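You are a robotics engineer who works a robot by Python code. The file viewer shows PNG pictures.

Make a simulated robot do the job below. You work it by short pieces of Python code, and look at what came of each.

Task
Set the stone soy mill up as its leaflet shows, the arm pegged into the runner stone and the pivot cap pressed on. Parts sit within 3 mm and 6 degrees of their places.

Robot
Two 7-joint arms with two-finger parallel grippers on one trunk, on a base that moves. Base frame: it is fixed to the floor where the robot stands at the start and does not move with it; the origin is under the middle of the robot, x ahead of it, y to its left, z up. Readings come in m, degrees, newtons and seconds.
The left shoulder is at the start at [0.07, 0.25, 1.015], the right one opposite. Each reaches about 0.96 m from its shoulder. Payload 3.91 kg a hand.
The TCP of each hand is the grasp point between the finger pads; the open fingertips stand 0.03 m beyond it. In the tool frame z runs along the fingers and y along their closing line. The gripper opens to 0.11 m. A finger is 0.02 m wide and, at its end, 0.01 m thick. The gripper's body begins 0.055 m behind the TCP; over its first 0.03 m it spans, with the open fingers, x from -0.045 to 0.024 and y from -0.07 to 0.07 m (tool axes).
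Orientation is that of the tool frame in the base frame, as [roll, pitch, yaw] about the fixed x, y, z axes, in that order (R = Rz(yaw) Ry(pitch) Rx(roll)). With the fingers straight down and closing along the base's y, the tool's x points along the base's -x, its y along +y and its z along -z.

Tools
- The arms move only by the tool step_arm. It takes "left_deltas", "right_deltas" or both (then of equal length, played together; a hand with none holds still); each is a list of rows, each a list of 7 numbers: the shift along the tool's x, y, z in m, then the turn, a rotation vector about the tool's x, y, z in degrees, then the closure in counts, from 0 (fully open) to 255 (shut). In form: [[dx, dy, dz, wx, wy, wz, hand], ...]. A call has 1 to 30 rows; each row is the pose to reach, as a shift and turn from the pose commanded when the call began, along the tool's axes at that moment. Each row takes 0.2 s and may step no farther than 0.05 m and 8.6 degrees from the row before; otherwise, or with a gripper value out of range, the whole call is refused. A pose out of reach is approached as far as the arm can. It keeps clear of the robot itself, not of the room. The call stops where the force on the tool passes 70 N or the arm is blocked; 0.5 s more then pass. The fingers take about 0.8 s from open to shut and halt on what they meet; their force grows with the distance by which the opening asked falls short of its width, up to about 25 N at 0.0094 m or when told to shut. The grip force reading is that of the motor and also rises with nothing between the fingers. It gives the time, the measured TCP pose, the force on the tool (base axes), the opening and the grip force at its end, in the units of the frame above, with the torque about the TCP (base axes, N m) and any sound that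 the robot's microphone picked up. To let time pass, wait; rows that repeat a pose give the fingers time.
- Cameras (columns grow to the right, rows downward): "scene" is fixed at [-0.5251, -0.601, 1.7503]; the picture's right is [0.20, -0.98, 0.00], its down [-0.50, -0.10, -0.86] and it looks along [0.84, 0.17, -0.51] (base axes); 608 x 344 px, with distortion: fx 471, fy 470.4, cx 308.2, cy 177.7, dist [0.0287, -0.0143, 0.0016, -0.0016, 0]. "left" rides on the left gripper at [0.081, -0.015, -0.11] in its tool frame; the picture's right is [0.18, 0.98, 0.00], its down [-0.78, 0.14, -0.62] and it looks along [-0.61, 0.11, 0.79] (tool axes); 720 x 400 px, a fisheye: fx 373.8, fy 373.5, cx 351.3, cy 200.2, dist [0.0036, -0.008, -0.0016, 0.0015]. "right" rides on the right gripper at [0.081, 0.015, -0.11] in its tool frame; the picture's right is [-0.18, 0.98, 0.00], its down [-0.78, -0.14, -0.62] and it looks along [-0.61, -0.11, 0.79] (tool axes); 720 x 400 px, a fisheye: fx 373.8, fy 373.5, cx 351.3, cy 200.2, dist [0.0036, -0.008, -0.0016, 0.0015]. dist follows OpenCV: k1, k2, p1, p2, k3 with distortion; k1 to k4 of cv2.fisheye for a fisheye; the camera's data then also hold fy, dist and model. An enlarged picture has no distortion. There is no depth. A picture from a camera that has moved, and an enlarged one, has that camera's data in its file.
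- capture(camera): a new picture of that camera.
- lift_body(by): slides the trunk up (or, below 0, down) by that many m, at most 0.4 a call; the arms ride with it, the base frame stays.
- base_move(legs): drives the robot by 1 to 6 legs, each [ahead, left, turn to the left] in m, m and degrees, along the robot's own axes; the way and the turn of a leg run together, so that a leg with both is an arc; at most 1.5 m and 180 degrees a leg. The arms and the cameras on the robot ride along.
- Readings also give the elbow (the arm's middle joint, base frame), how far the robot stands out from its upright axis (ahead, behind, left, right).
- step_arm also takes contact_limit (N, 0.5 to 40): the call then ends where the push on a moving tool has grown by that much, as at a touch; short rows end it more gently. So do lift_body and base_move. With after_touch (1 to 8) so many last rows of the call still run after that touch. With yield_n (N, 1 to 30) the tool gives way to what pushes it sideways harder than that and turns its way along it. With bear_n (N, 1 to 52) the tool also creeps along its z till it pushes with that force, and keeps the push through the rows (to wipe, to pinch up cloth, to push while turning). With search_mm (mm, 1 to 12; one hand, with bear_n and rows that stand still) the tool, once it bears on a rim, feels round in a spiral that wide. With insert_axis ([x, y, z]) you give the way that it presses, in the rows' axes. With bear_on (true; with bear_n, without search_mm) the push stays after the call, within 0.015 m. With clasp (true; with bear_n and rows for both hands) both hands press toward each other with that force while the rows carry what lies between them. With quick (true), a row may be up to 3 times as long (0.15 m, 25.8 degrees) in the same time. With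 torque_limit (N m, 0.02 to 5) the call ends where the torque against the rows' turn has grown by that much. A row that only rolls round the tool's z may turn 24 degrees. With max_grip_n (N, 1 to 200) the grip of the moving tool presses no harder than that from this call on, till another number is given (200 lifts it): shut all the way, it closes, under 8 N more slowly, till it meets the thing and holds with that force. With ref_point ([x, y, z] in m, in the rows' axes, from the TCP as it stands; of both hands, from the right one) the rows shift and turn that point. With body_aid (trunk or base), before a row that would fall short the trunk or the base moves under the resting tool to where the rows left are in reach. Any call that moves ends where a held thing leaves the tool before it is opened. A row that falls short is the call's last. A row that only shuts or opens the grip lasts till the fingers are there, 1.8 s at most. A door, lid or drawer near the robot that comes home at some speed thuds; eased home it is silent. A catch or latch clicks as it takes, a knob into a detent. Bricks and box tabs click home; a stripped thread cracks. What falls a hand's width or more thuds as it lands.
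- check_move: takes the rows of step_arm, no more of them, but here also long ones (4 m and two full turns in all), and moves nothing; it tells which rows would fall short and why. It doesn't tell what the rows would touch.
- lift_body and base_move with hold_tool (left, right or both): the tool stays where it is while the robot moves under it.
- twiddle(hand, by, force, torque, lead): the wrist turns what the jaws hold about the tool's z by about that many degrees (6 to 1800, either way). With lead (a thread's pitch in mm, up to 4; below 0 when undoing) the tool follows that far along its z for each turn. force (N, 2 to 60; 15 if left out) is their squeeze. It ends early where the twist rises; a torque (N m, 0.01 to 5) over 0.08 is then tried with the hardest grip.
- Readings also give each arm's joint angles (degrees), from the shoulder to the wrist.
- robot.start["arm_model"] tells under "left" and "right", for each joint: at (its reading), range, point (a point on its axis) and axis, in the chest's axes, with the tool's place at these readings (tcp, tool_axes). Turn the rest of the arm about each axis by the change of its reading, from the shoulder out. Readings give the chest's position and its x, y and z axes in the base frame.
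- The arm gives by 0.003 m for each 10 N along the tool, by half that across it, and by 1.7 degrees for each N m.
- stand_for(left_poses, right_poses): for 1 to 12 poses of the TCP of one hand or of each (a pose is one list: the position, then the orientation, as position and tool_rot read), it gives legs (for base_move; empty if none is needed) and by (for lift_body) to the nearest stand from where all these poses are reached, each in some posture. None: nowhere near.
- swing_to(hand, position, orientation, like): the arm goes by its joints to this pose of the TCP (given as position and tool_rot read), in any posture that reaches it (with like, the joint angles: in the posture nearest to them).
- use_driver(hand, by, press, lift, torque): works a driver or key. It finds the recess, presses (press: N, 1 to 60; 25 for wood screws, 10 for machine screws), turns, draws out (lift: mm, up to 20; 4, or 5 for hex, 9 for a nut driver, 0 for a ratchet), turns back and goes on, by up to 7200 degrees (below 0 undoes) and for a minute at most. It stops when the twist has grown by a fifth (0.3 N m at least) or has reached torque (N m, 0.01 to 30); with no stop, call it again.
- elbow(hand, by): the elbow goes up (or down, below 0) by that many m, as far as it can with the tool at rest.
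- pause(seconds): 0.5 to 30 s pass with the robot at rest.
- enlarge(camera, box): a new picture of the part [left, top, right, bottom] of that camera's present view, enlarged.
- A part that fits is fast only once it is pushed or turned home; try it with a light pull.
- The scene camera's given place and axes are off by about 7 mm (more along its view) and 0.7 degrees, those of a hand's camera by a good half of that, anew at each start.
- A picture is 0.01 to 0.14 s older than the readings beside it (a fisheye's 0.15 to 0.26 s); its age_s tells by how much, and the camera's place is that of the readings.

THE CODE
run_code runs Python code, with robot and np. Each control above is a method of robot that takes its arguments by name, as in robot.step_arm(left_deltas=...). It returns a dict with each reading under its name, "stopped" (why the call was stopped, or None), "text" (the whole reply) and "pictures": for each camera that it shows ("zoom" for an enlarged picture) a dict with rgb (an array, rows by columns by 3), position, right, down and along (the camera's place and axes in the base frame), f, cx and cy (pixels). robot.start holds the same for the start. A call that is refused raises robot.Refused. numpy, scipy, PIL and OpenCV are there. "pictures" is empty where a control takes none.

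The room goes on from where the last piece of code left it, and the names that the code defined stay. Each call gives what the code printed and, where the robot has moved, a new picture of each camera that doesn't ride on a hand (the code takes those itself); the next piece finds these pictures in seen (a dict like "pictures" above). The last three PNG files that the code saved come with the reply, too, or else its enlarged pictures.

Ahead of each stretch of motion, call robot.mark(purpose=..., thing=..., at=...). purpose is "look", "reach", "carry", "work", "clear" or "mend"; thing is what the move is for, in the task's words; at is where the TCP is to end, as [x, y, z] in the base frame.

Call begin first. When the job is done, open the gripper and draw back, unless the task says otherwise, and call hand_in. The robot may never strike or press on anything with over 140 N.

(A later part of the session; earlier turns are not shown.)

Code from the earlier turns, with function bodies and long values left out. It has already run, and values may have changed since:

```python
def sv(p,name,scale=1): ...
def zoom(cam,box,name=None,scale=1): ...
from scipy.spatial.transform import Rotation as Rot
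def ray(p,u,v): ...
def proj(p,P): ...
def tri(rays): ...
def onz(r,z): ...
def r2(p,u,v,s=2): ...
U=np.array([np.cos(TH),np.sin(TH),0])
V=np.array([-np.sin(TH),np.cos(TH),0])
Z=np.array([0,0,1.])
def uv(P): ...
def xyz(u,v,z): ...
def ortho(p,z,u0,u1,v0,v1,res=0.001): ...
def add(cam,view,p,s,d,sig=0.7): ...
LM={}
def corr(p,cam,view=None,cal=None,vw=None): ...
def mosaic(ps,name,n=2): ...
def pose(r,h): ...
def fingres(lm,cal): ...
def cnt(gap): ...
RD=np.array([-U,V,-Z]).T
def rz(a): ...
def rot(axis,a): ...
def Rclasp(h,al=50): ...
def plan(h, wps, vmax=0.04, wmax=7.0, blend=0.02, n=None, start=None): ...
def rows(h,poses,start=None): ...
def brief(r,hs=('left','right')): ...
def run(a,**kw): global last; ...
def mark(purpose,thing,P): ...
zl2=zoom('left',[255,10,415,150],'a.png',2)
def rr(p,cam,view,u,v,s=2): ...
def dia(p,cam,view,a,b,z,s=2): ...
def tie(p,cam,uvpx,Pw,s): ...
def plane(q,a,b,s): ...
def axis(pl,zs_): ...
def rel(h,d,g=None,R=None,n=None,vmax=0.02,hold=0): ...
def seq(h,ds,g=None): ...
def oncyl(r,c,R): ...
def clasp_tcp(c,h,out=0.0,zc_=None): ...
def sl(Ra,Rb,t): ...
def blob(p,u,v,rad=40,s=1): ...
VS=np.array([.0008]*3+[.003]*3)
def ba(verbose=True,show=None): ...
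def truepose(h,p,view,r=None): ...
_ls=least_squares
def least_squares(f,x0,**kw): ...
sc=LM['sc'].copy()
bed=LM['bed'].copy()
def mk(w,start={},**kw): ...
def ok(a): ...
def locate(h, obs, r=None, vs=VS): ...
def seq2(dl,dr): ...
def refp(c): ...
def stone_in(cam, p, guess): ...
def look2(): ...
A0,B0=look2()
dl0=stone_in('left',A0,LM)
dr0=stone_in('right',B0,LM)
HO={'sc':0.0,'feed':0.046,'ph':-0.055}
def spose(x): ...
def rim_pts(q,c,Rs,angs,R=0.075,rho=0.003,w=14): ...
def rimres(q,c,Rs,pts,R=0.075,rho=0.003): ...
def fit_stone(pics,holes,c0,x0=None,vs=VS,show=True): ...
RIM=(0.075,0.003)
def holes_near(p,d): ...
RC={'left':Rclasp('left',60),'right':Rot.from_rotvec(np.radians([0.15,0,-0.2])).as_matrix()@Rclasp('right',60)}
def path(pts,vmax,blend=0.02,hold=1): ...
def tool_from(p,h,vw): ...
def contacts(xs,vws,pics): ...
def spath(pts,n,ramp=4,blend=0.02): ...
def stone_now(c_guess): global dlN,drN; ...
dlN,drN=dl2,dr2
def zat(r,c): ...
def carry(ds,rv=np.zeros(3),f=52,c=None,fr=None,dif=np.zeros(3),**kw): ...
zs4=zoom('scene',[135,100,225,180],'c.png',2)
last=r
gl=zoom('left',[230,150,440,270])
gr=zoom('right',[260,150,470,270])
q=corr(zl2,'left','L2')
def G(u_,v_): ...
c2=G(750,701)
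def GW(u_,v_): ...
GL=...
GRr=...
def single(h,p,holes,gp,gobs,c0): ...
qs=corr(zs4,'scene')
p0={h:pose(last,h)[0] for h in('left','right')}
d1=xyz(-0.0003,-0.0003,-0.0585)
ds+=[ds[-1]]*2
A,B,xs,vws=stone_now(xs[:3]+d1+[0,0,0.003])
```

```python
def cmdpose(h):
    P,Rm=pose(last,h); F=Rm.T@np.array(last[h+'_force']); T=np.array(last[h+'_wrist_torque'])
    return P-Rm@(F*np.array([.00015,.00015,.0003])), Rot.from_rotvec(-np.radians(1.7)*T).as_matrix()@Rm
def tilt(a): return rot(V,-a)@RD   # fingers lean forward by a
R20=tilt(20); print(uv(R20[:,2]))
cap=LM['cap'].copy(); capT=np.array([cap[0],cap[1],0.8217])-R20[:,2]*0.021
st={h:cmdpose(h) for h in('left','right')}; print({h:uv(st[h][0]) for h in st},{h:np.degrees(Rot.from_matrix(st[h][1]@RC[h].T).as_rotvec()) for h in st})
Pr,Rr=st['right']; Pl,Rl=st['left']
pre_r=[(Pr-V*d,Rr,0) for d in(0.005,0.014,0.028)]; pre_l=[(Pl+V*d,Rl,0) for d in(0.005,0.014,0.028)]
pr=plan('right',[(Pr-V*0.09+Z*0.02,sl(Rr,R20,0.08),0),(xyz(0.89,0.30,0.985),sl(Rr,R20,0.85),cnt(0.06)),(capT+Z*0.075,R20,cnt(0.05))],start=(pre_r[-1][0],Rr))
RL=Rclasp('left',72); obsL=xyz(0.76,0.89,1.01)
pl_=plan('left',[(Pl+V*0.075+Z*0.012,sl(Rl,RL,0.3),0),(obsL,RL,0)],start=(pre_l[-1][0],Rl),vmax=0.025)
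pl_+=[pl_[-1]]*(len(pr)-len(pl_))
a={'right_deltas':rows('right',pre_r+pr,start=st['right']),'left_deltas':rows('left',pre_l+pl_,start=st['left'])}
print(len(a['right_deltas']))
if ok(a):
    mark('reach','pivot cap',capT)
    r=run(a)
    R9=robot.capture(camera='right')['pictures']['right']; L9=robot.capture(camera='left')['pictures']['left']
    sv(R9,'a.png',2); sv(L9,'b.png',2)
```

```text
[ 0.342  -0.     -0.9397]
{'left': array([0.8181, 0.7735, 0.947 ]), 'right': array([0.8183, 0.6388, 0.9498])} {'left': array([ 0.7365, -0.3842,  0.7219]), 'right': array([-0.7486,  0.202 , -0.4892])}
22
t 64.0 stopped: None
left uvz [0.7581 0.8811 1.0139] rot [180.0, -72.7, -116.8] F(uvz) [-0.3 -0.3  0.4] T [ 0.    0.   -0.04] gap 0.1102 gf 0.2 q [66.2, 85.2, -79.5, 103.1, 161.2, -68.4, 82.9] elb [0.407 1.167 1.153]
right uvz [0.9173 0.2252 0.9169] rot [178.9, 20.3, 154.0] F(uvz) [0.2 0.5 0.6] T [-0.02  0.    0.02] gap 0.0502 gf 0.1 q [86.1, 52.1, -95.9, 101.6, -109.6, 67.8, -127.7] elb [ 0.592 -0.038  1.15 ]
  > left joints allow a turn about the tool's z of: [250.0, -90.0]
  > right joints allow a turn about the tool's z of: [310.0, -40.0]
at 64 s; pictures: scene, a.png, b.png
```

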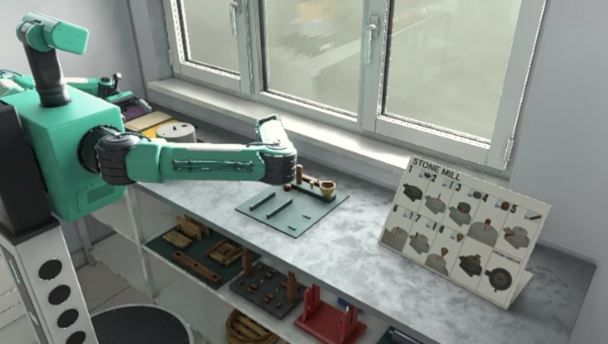

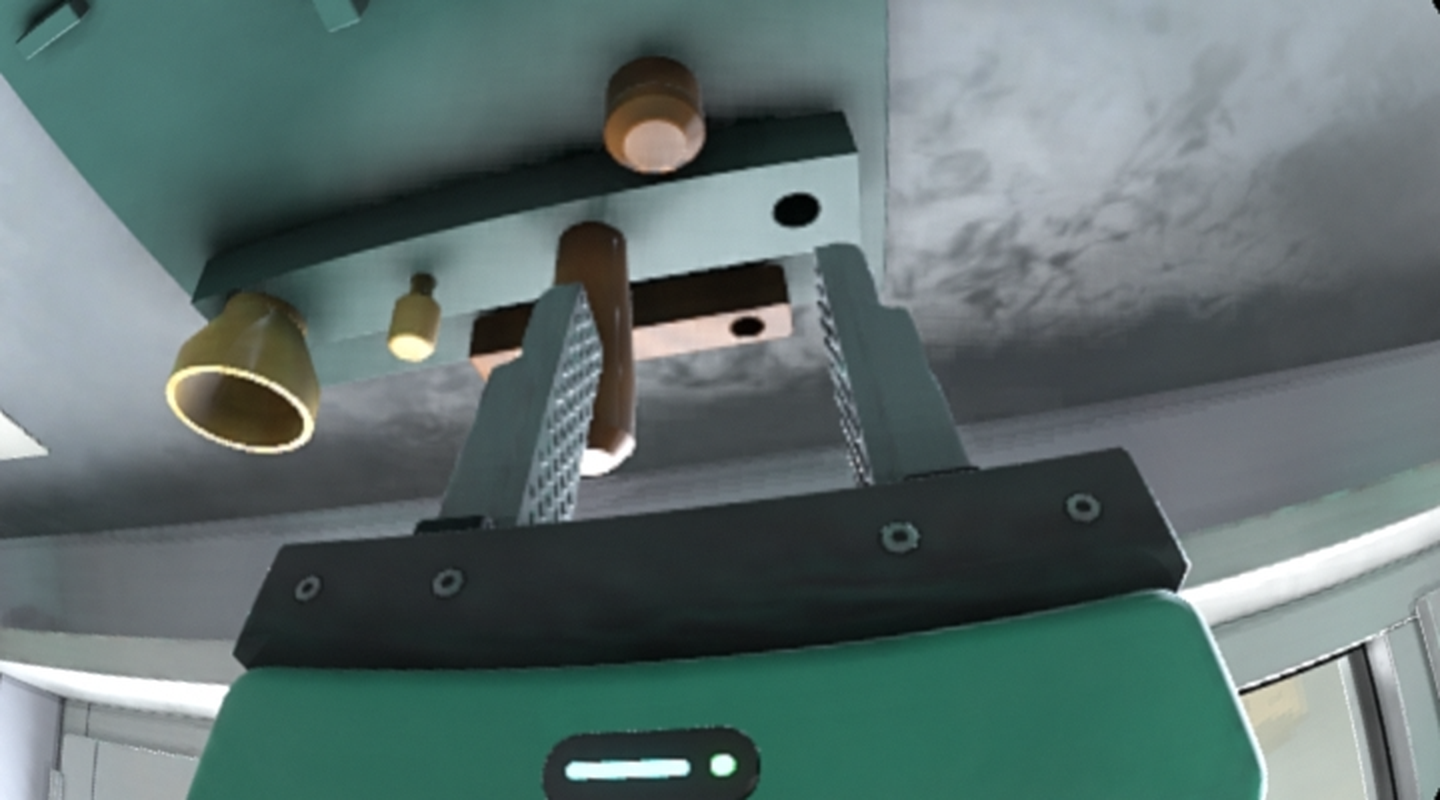

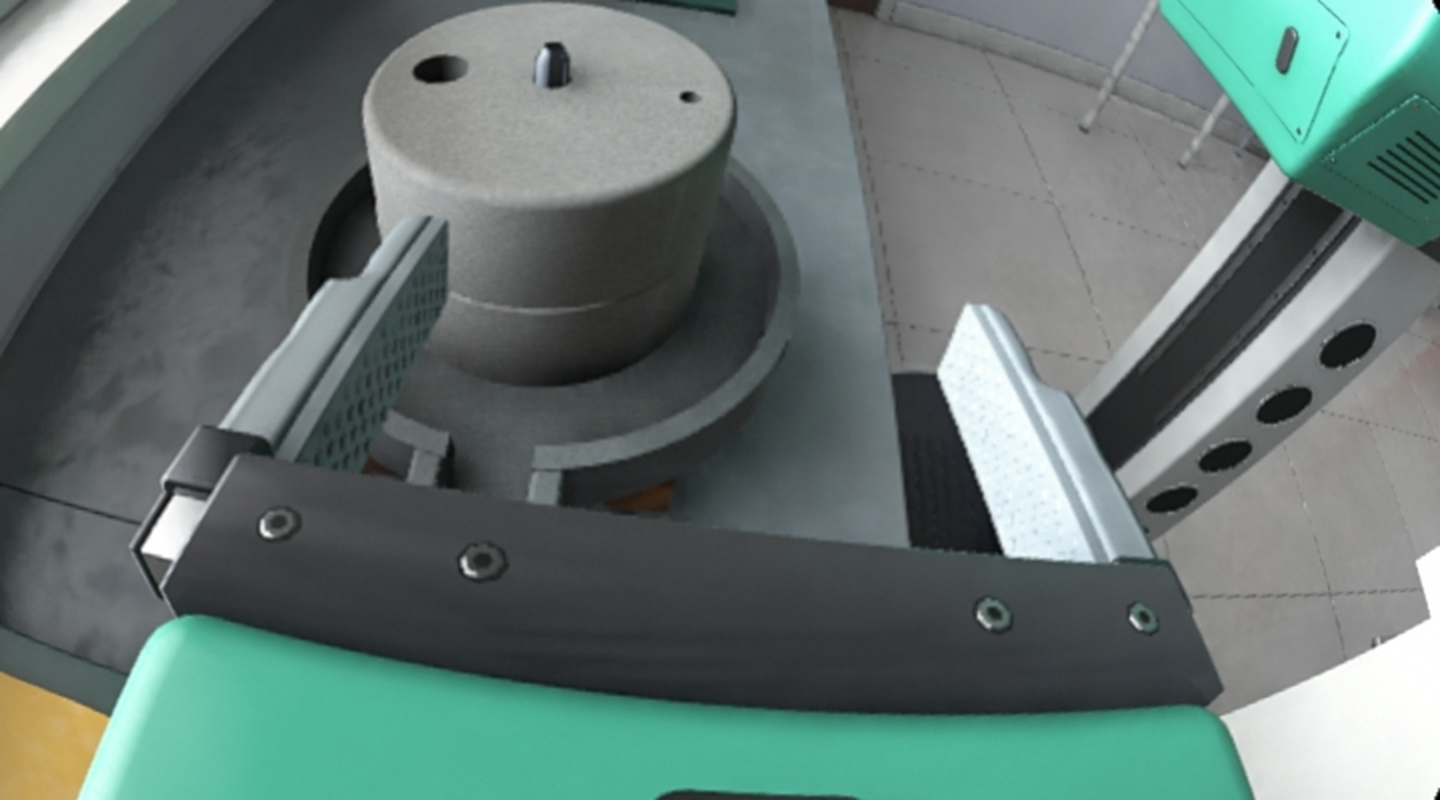

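```python
zr10=zoom('right',[285,20,445,180],'a.png',1.5)
q=corr(zr10,'right')
for k in('cap','rh','rc2','ah2'): print(k,(proj(q,LM[k])+.5)*1.5-.5)
```

```text
cap [309.2439 405.9196]
rh [748.8045 624.4385]
rc2 [945.6144 422.5553]
ah2 [591.1485 983.4724]
at 64 s; pictures: a.png
```

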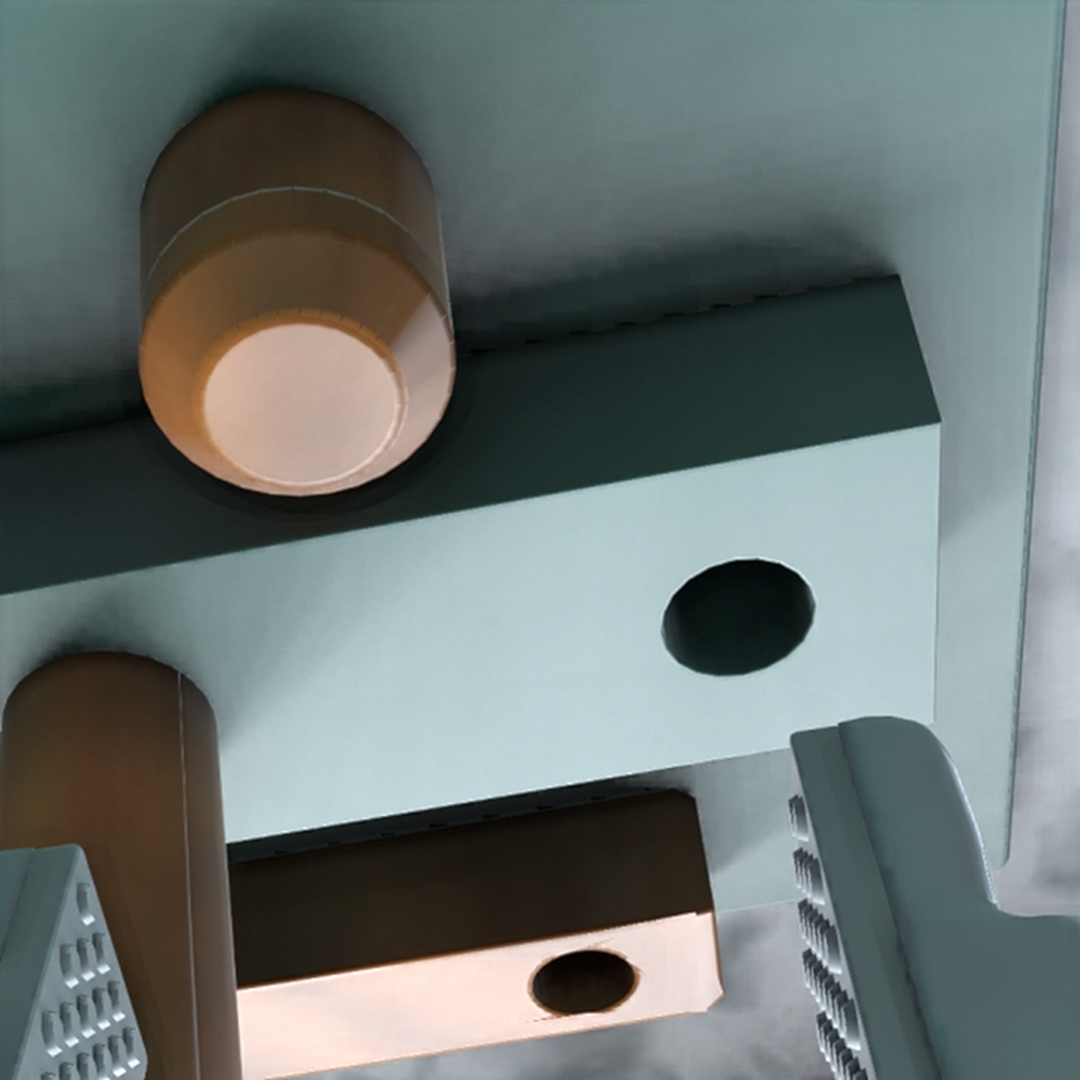

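```python
def px(u_,v_,s): return np.array([(u_+.5)/s-.5,(v_+.5)/s-.5])
tp,x,e=locate('right',[(zr10,LM['cap'],px(301,403,1.5),1.5),(zr10,LM['rh'],px(738,617,1.5),2),(zr10,LM['rc2'],px(940,421,1.5),2),(zr10,LM['ah2'],px(584,982,1.5),1.5),(R9,LM['peg'],px(411,347,2),1),(R9,LM['rc1'],px(193,300,2),1)])
print(uv(tp[0]),uv(tp[0]-pose(last,'right')[0]),e,np.degrees(Rot.from_matrix(tp[1]@R20.T).as_rotvec()))
a=mk({'right':[(capT+Z*0.04,R20,cnt(0.046)),(capT,R20,cnt(0.042))]},start={'right':tp},vmax=0.022,blend=0.008)
if ok(a):
    r=run(a); zr11=zoom('right',[280,70,440,230],'a.png',1.5)
    Pt,Rt=pose(last,'right'); print(uv(Pt-capT))
```

```text
[0.9174 0.226  0.9175] [0.0001 0.0008 0.0006] 1.4919550569188402 [ 0.6841 -0.6952  0.5139]
t 65.7 stopped: None
right uvz [0.9201 0.215  0.8391] rot [179.9, 19.9, 154.0] F(uvz) [-0.2  0.   2. ] T [-0.04  0.    0.  ] gap 0.0423 gf 0.0 q [81.0, 50.7, -99.7, 97.5, -114.6, 61.0, -126.8] elb [ 0.593 -0.034  1.125]
  > right joints allow a turn about the tool's z of: [340.0, -50.0]
[ 0.0012 -0.0023 -0.0023]
at 66 s; pictures: scene, a.png
```

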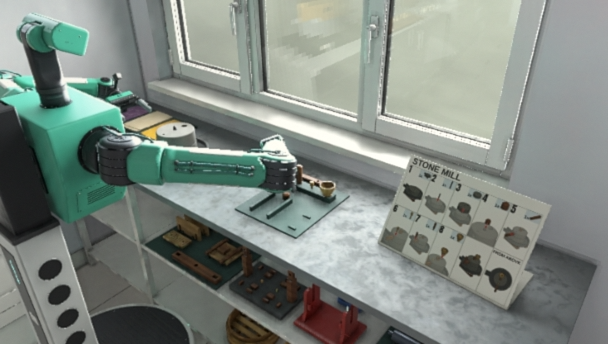

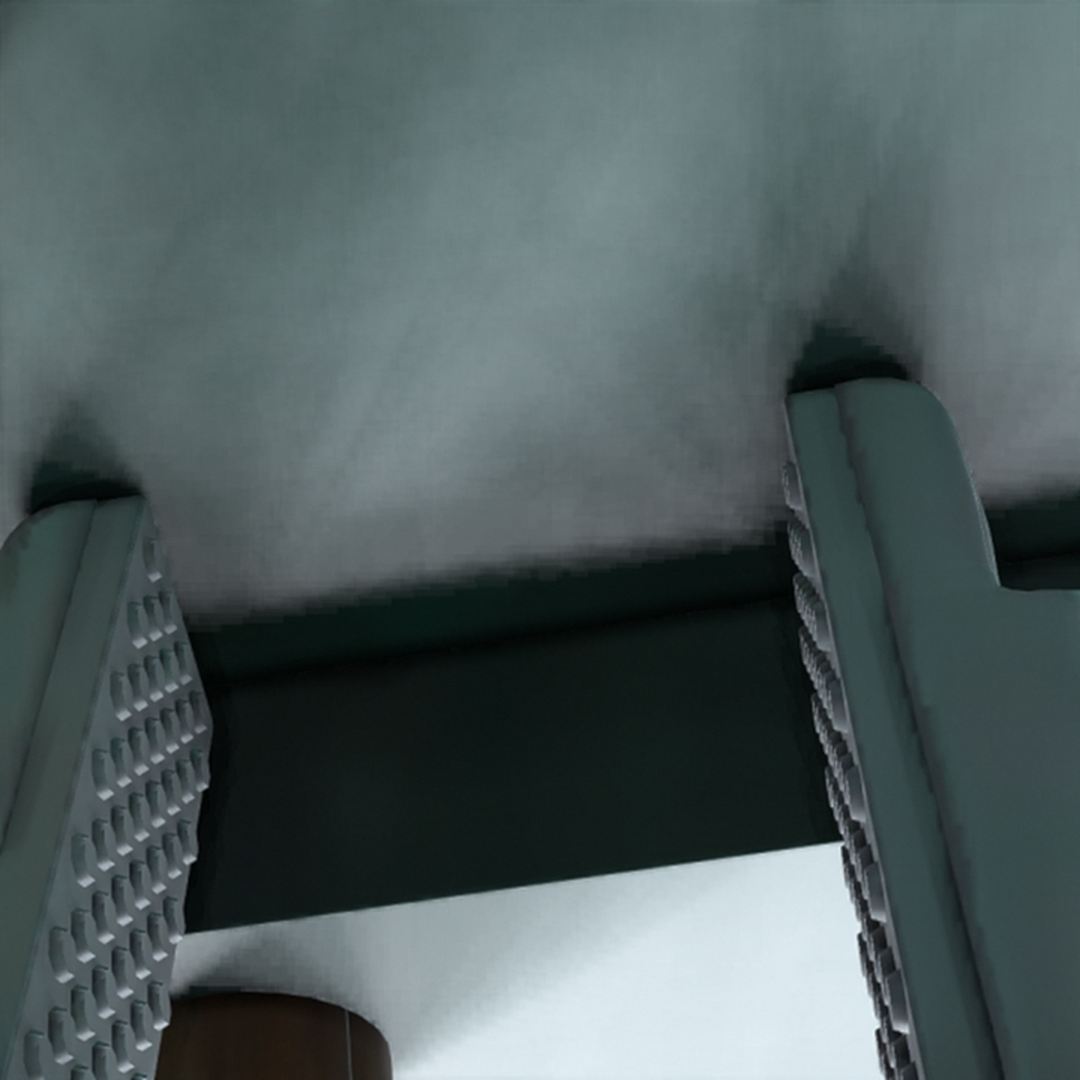

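```python
R10=robot.capture(camera='right')['pictures']['right']; sv(R10,'a.png',2)
zs5=zoom('scene',[225,150,365,245],'b.png',2)
L10=robot.capture(camera='left')['pictures']['left']; sv(L10,'c.png',2)
print(last['text'])
```

```text
time: 65.7
left_position: [1.0676, 0.4599, 1.0139]
left_tool_rot: [180.0, -72.7, -116.9]
left_force: [-0.5, -0.6, -0.4]
left_wrist_torque: [-0.03, 0.01, 0.01]
left_finger_gap: 0.1102
left_gripper_force: 0.1
left_joint angles: [66.4, 85.3, -79.4, 103.2, 161.2, -68.5, 83.2]
left_elbow: [0.8778, 0.8679, 1.1514]
right_position: [0.9212, -0.2101, 0.8391]
right_tool_rot: [179.9, 19.9, 154.0]
right_force: [-0.2, 0.1, 2.0]
right_wrist_torque: [-0.04, 0.02, 0.0]
right_finger_gap: 0.0423
right_gripper_force: 0.0
right_joint angles: [81.0, 50.7, -99.7, 97.5, -114.6, 61.0, -126.8]
right_elbow: [0.5183, -0.291, 1.1251]
right joints allow a turn about the tool's z of: [340.0, -50.0]
trunk travel left (down, up): [-0.606, 0.334]
robot x, y, heading: [0.475, 0.3525, -27.6]
stands out: [0.676, 0.29, 0.714, 0.624]
chest position: [0.4793, 0.3484, 1.1689]
chest axes: [[0.8872, -0.4613, -0.0032], [0.4613, 0.8872, -0.0007], [0.0031, -0.0008, 1.0]]
at 66 s; pictures: a.png, b.png, c.png
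```

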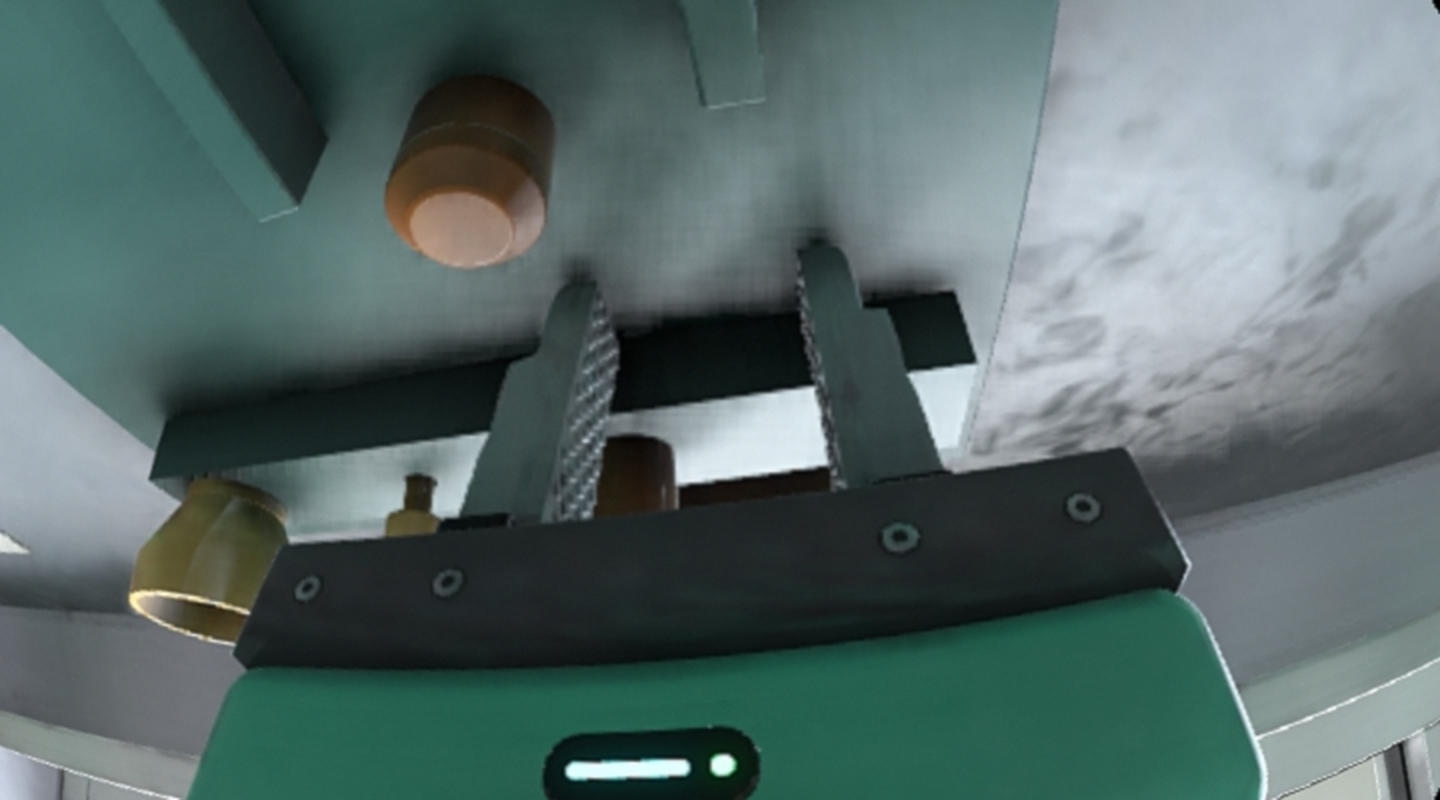

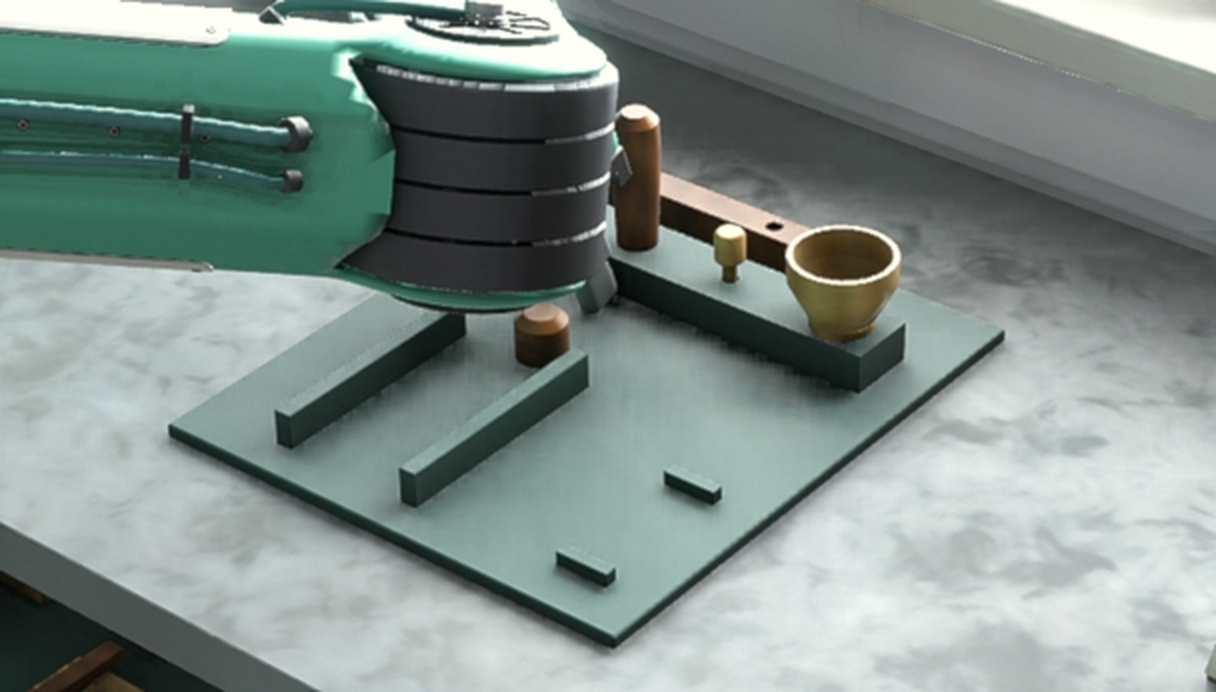

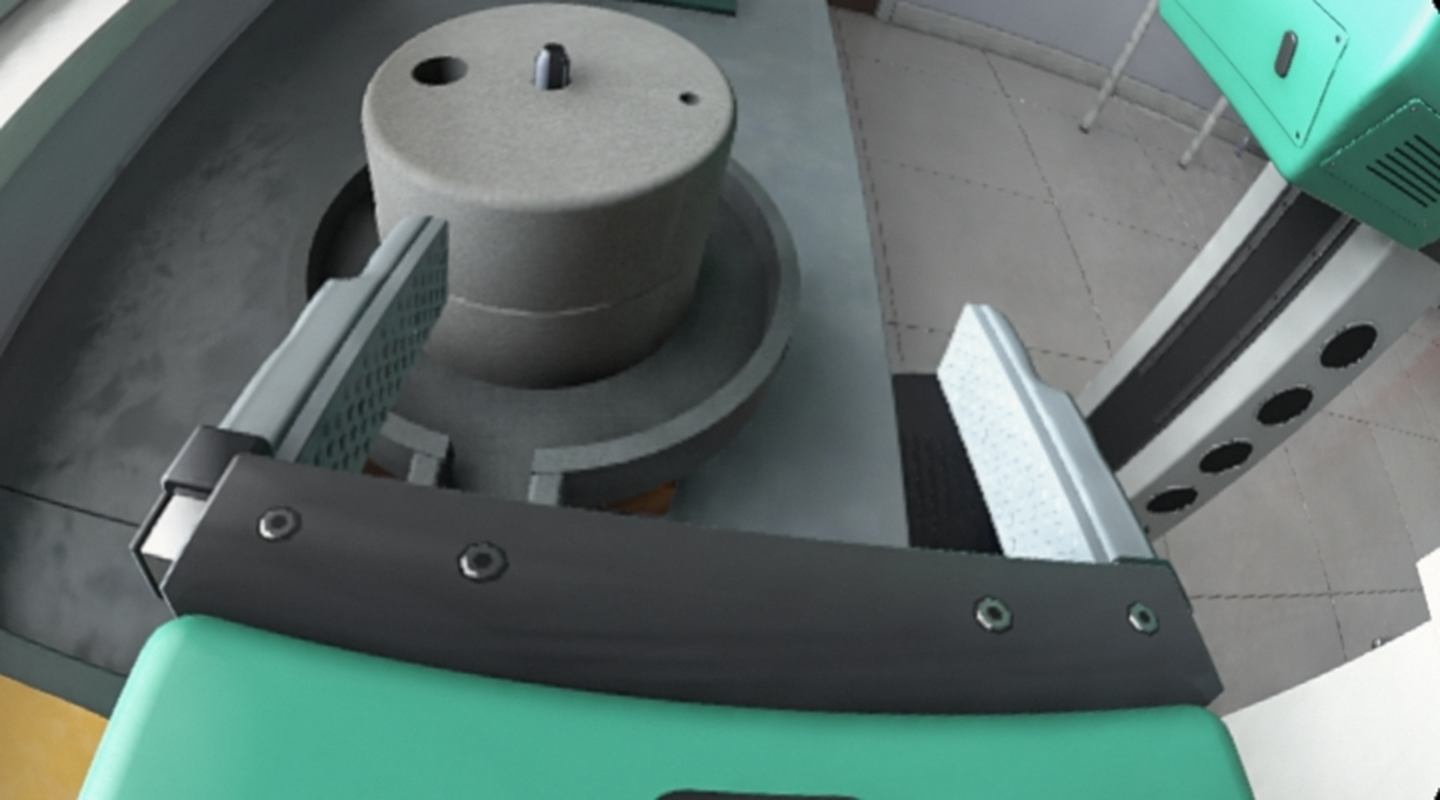

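```python
zr12=zoom('right',[115,20,395,160],'a.png',2)
q=corr(zr12,'right'); qs=corr(zs5,'scene')
qf=corr(R10,'right')
print('cap',uv(onz(r2(qf,462,229),0.8326)),uv(onz(r2(qs,541,313),0.8326)), uv(tri([r2(qf,462,229),r2(qs,541,313)])[0]))
for n,p_ in[('Lrail',(704,107)),('Lrail',(765,100)),('Rrail',(262,222)),('Rrail',(299,207))]: print(n,uv(onz(r2(qf,*p_),0.828)))
print('rc2',uv(onz(r2(qf,975,362),0.829)),'rc1',uv(onz(r2(qf,150,480),0.829)))
for k,p_ in[('hand',(637,112)),('peg',(729,231)),('ah1',(774,226))]: print(k,uv(onz(r2(qs,*p_),LM[k][2])),uv(LM[k]))
```

```text
cap [0.8778 0.181  0.8326] [0.8766 0.1807 0.8326] [0.8774 0.1811 0.8324]
Lrail [0.8672 0.2222 0.828 ]
Lrail [0.8676 0.231  0.828 ]
Rrail [0.8687 0.1441 0.828 ]
Rrail [0.8681 0.153  0.828 ]
rc2 [0.9429 0.2712 0.829 ] rc1 [0.946  0.0337 0.829 ]
hand [0.9643 0.1885 0.906 ] [0.9635 0.1893 0.906 ]
peg [0.9643 0.1298 0.8572] [0.9641 0.1295 0.8572]
ah1 [1.0221 0.1445 0.8273] [1.0217 0.1442 0.8273]
at 66 s; pictures: a.png
```

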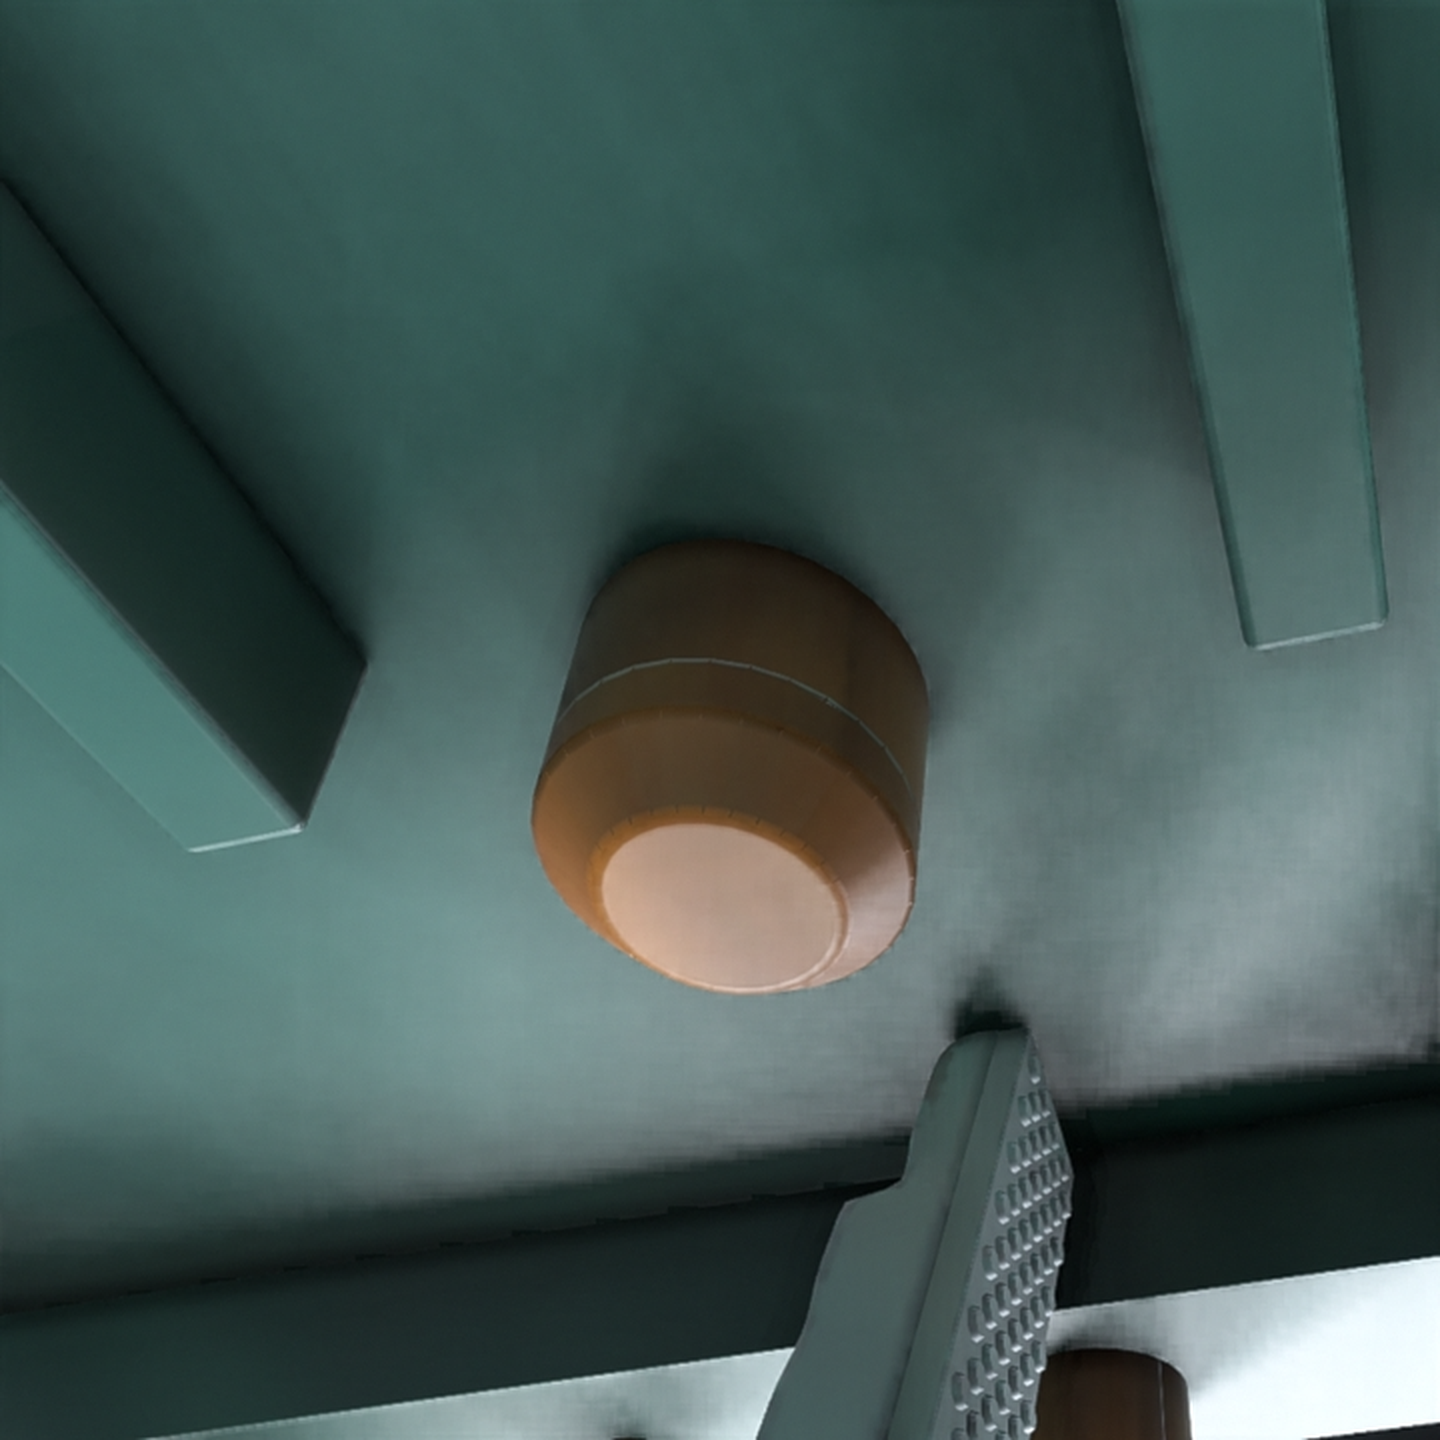

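```python
cap=xyz(0.8775,0.1818,0.8326); RY=rz(20)@RD; capT=np.array([cap[0],cap[1],0.8425])
P,Rm=pose(last,'right')
w={'right':[(P+Z*0.043-U*0.003,sl(Rm,RY,0.25),cnt(0.043)),(capT+Z*0.043,RY,cnt(0.043)),(capT+Z*0.028,RY,cnt(0.043))]}
a=mk(w,vmax=0.022,blend=0.006)
if ok(a):
    mark('mend','pivot cap',capT)
    r=run(a); zr11=zoom('right',[270,40,450,220],'a.png',1.5)
    Pt,Rt=pose(last,'right'); print(uv(Pt-capT)); print((proj(corr(zr11,'right'),cap)+.5)*1.5-.5)
```

```text
t 67.6 stopped: None
right uvz [0.8761 0.1815 0.8679] rot [179.9, -0.2, 173.9] F(uvz) [ 0.4  0.2 -0.1] T [ 0.02 -0.02  0.04] gap 0.0434 gf 0.1 q [86.2, 52.1, -100.8, 94.0, -93.3, 76.5, -158.9] elb [ 0.59  -0.044  1.149]
  > right joints allow a turn about the tool's z of: [330.0, -10.0]
[-0.0014 -0.0003  0.0254]
[487.4956 672.8533]
at 68 s; pictures: scene, a.png
```

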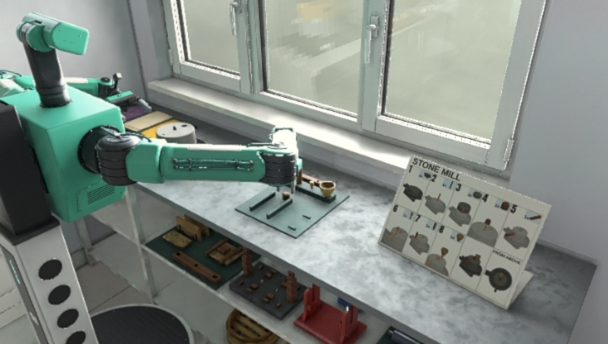

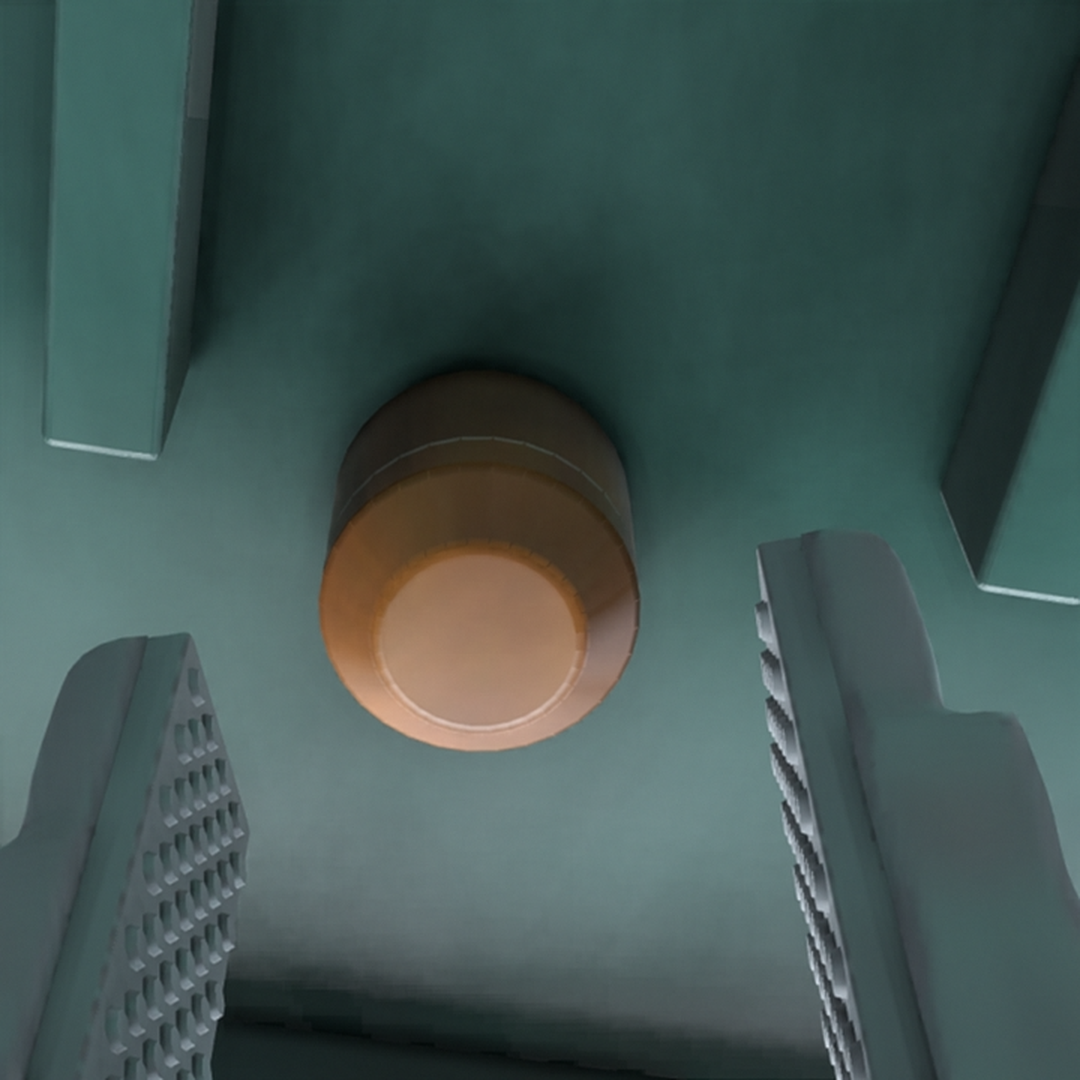

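```python
q=corr(zr11,'right'); P,Rm=pose(last,'right')
c1=onz(r2(q,480,639,1.5),0.8326); print(uv(c1),Rm.T@(c1-P))
def dist_by_width(q,a_,b_,w_,s):
    o,d1=r2(q,*a_,s); _,d2=r2(q,*b_,s); ang=np.arccos(d1@d2); d=(d1+d2)/np.linalg.norm(d1+d2)
    return o+d*(w_/2/np.tan(ang/2))
c2=dist_by_width(q,(319,606),(640,612),0.028,1.5); print(uv(c2),Rm.T@(c2-P))
c3=dist_by_width(corr(zr10,'right'),(138,365),(456,358),0.028,1.5); print(uv(c3))
capT=np.array([c1[0],c1[1],0.8425])+0.0005*U
a=mk({'right':[(capT,RY,cnt(0.04))]},vmax=0.014)
a['right_deltas']+=[a['right_deltas'][-1][:6]+[255]]
mark('reach','pivot cap',capT)
r=run(a); zr13=zoom('right',[290,80,430,220],'a.png',1.5)
```

```text
[0.8745 0.1806 0.8326] [ 0.0017 -0.0004  0.0353]
[0.8773 0.181  0.822 ] [-0.0011 -0.001   0.0458]
[0.9258 0.2166 0.8266]
t 69.2 stopped: None
right uvz [0.8774 0.1808 0.8437] rot [-179.7, 0.1, 174.0] F(uvz) [ 0.1  0.7 -0.2] T [0.03 0.06 0.02] gap 0.0267 gf 24.8 q [84.0, 51.7, -101.4, 93.2, -95.3, 74.0, -158.7] elb [ 0.593 -0.037  1.14 ]
  > right joints allow a turn about the tool's z of: [330.0, -10.0]
at 69 s; pictures: scene, a.png
```

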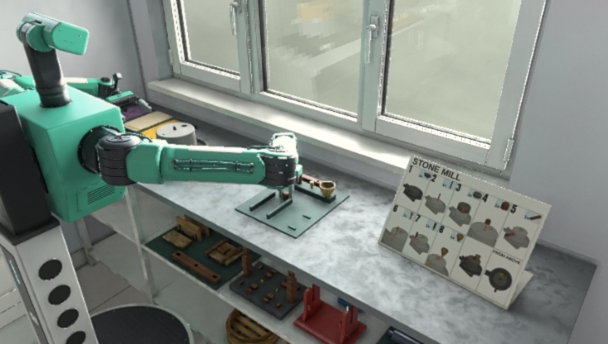

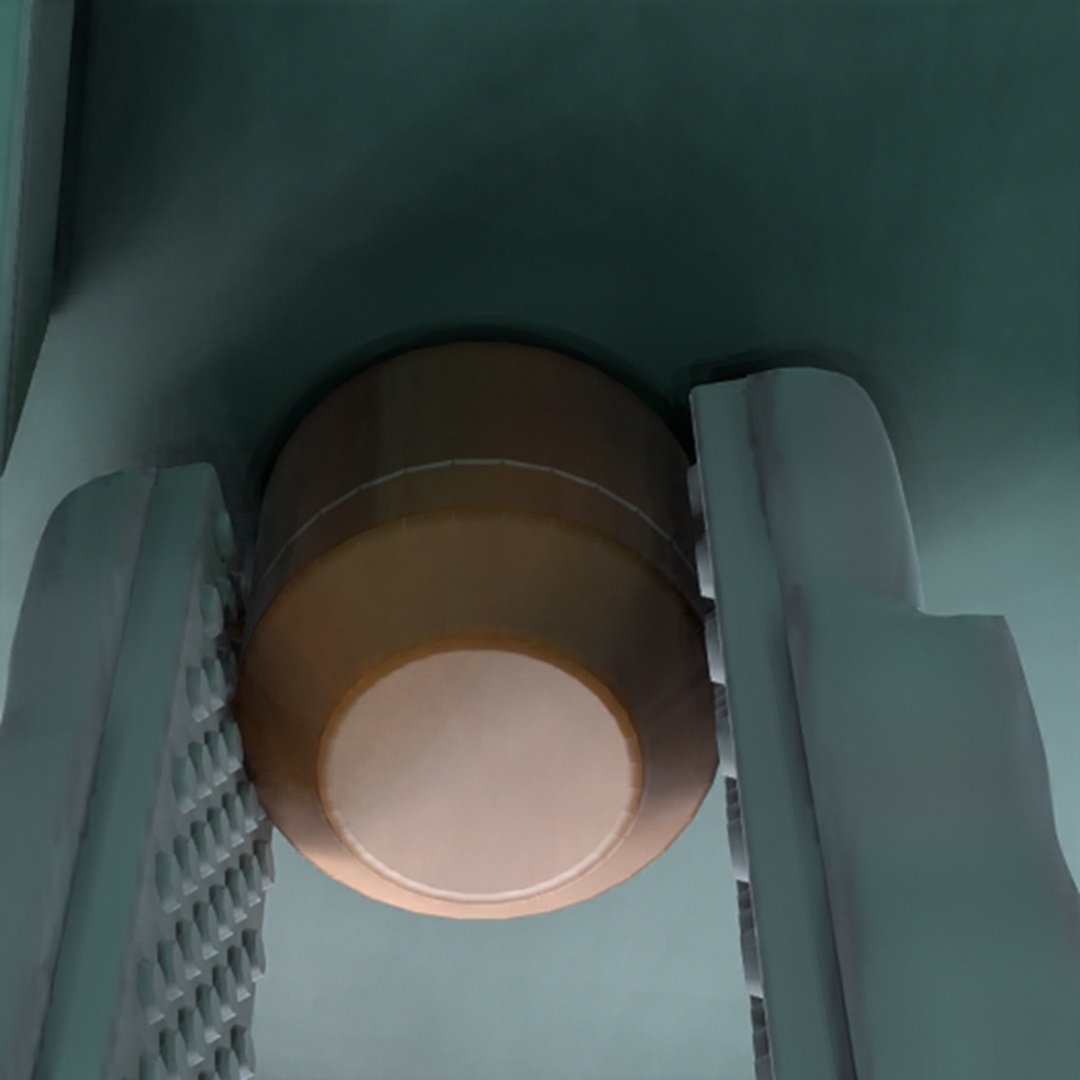

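```python
P,Rm=pose(last,'right'); q=corr(zr13,'right')
ct=onz(r2(q,480,771,1.5),0.8326); cs=dist_by_width(q,(236,725),(722,722),0.0277,1.5)
print('cap in tool',Rm.T@(ct-P),Rm.T@(cs-P))
capt=Rm.T@(ct-P)
hov=np.array([bed[0],bed[1],1.029])-RD@np.array([capt[0],capt[1],0])
w={'right':[(P+Z*0.06,Rm,255),(xyz(0.85,0.40,1.0),sl(Rm,RD,0.6),255),(hov-V*0.10+Z*0.015,RD,255),(hov,RD,255)]}
a=mk(w,blend=0.02)
if ok(a):
    mark('carry','pivot cap',hov-Z*0.033)
    r=run(a)
    zr14=zoom('right',[285,50,435,200]); zl8=zoom('left',[225,0,335,60]); mosaic([zl8,zr14],'a.png')
    R11=robot.capture(camera='right')['pictures']['right']; sv(R11,'b.png',2)
```

```text
cap in tool [-0.0013 -0.001   0.0111] [-0.0015 -0.0012  0.0161]
t 73.7 stopped: None
right uvz [0.816  0.7055 1.0319] rot [-179.9, -0.2, 154.3] F(uvz) [0.6 0.3 0. ] T [ 0.   -0.03  0.05] gap 0.0267 gf 24.6 q [97.5, -9.0, -91.6, 72.8, -82.2, 89.5, -100.1] elb [0.73  0.34  1.225]
  > right joints allow a turn about the tool's z of: [280.0, -70.0]
at 74 s; pictures: scene, a.png, b.png
```

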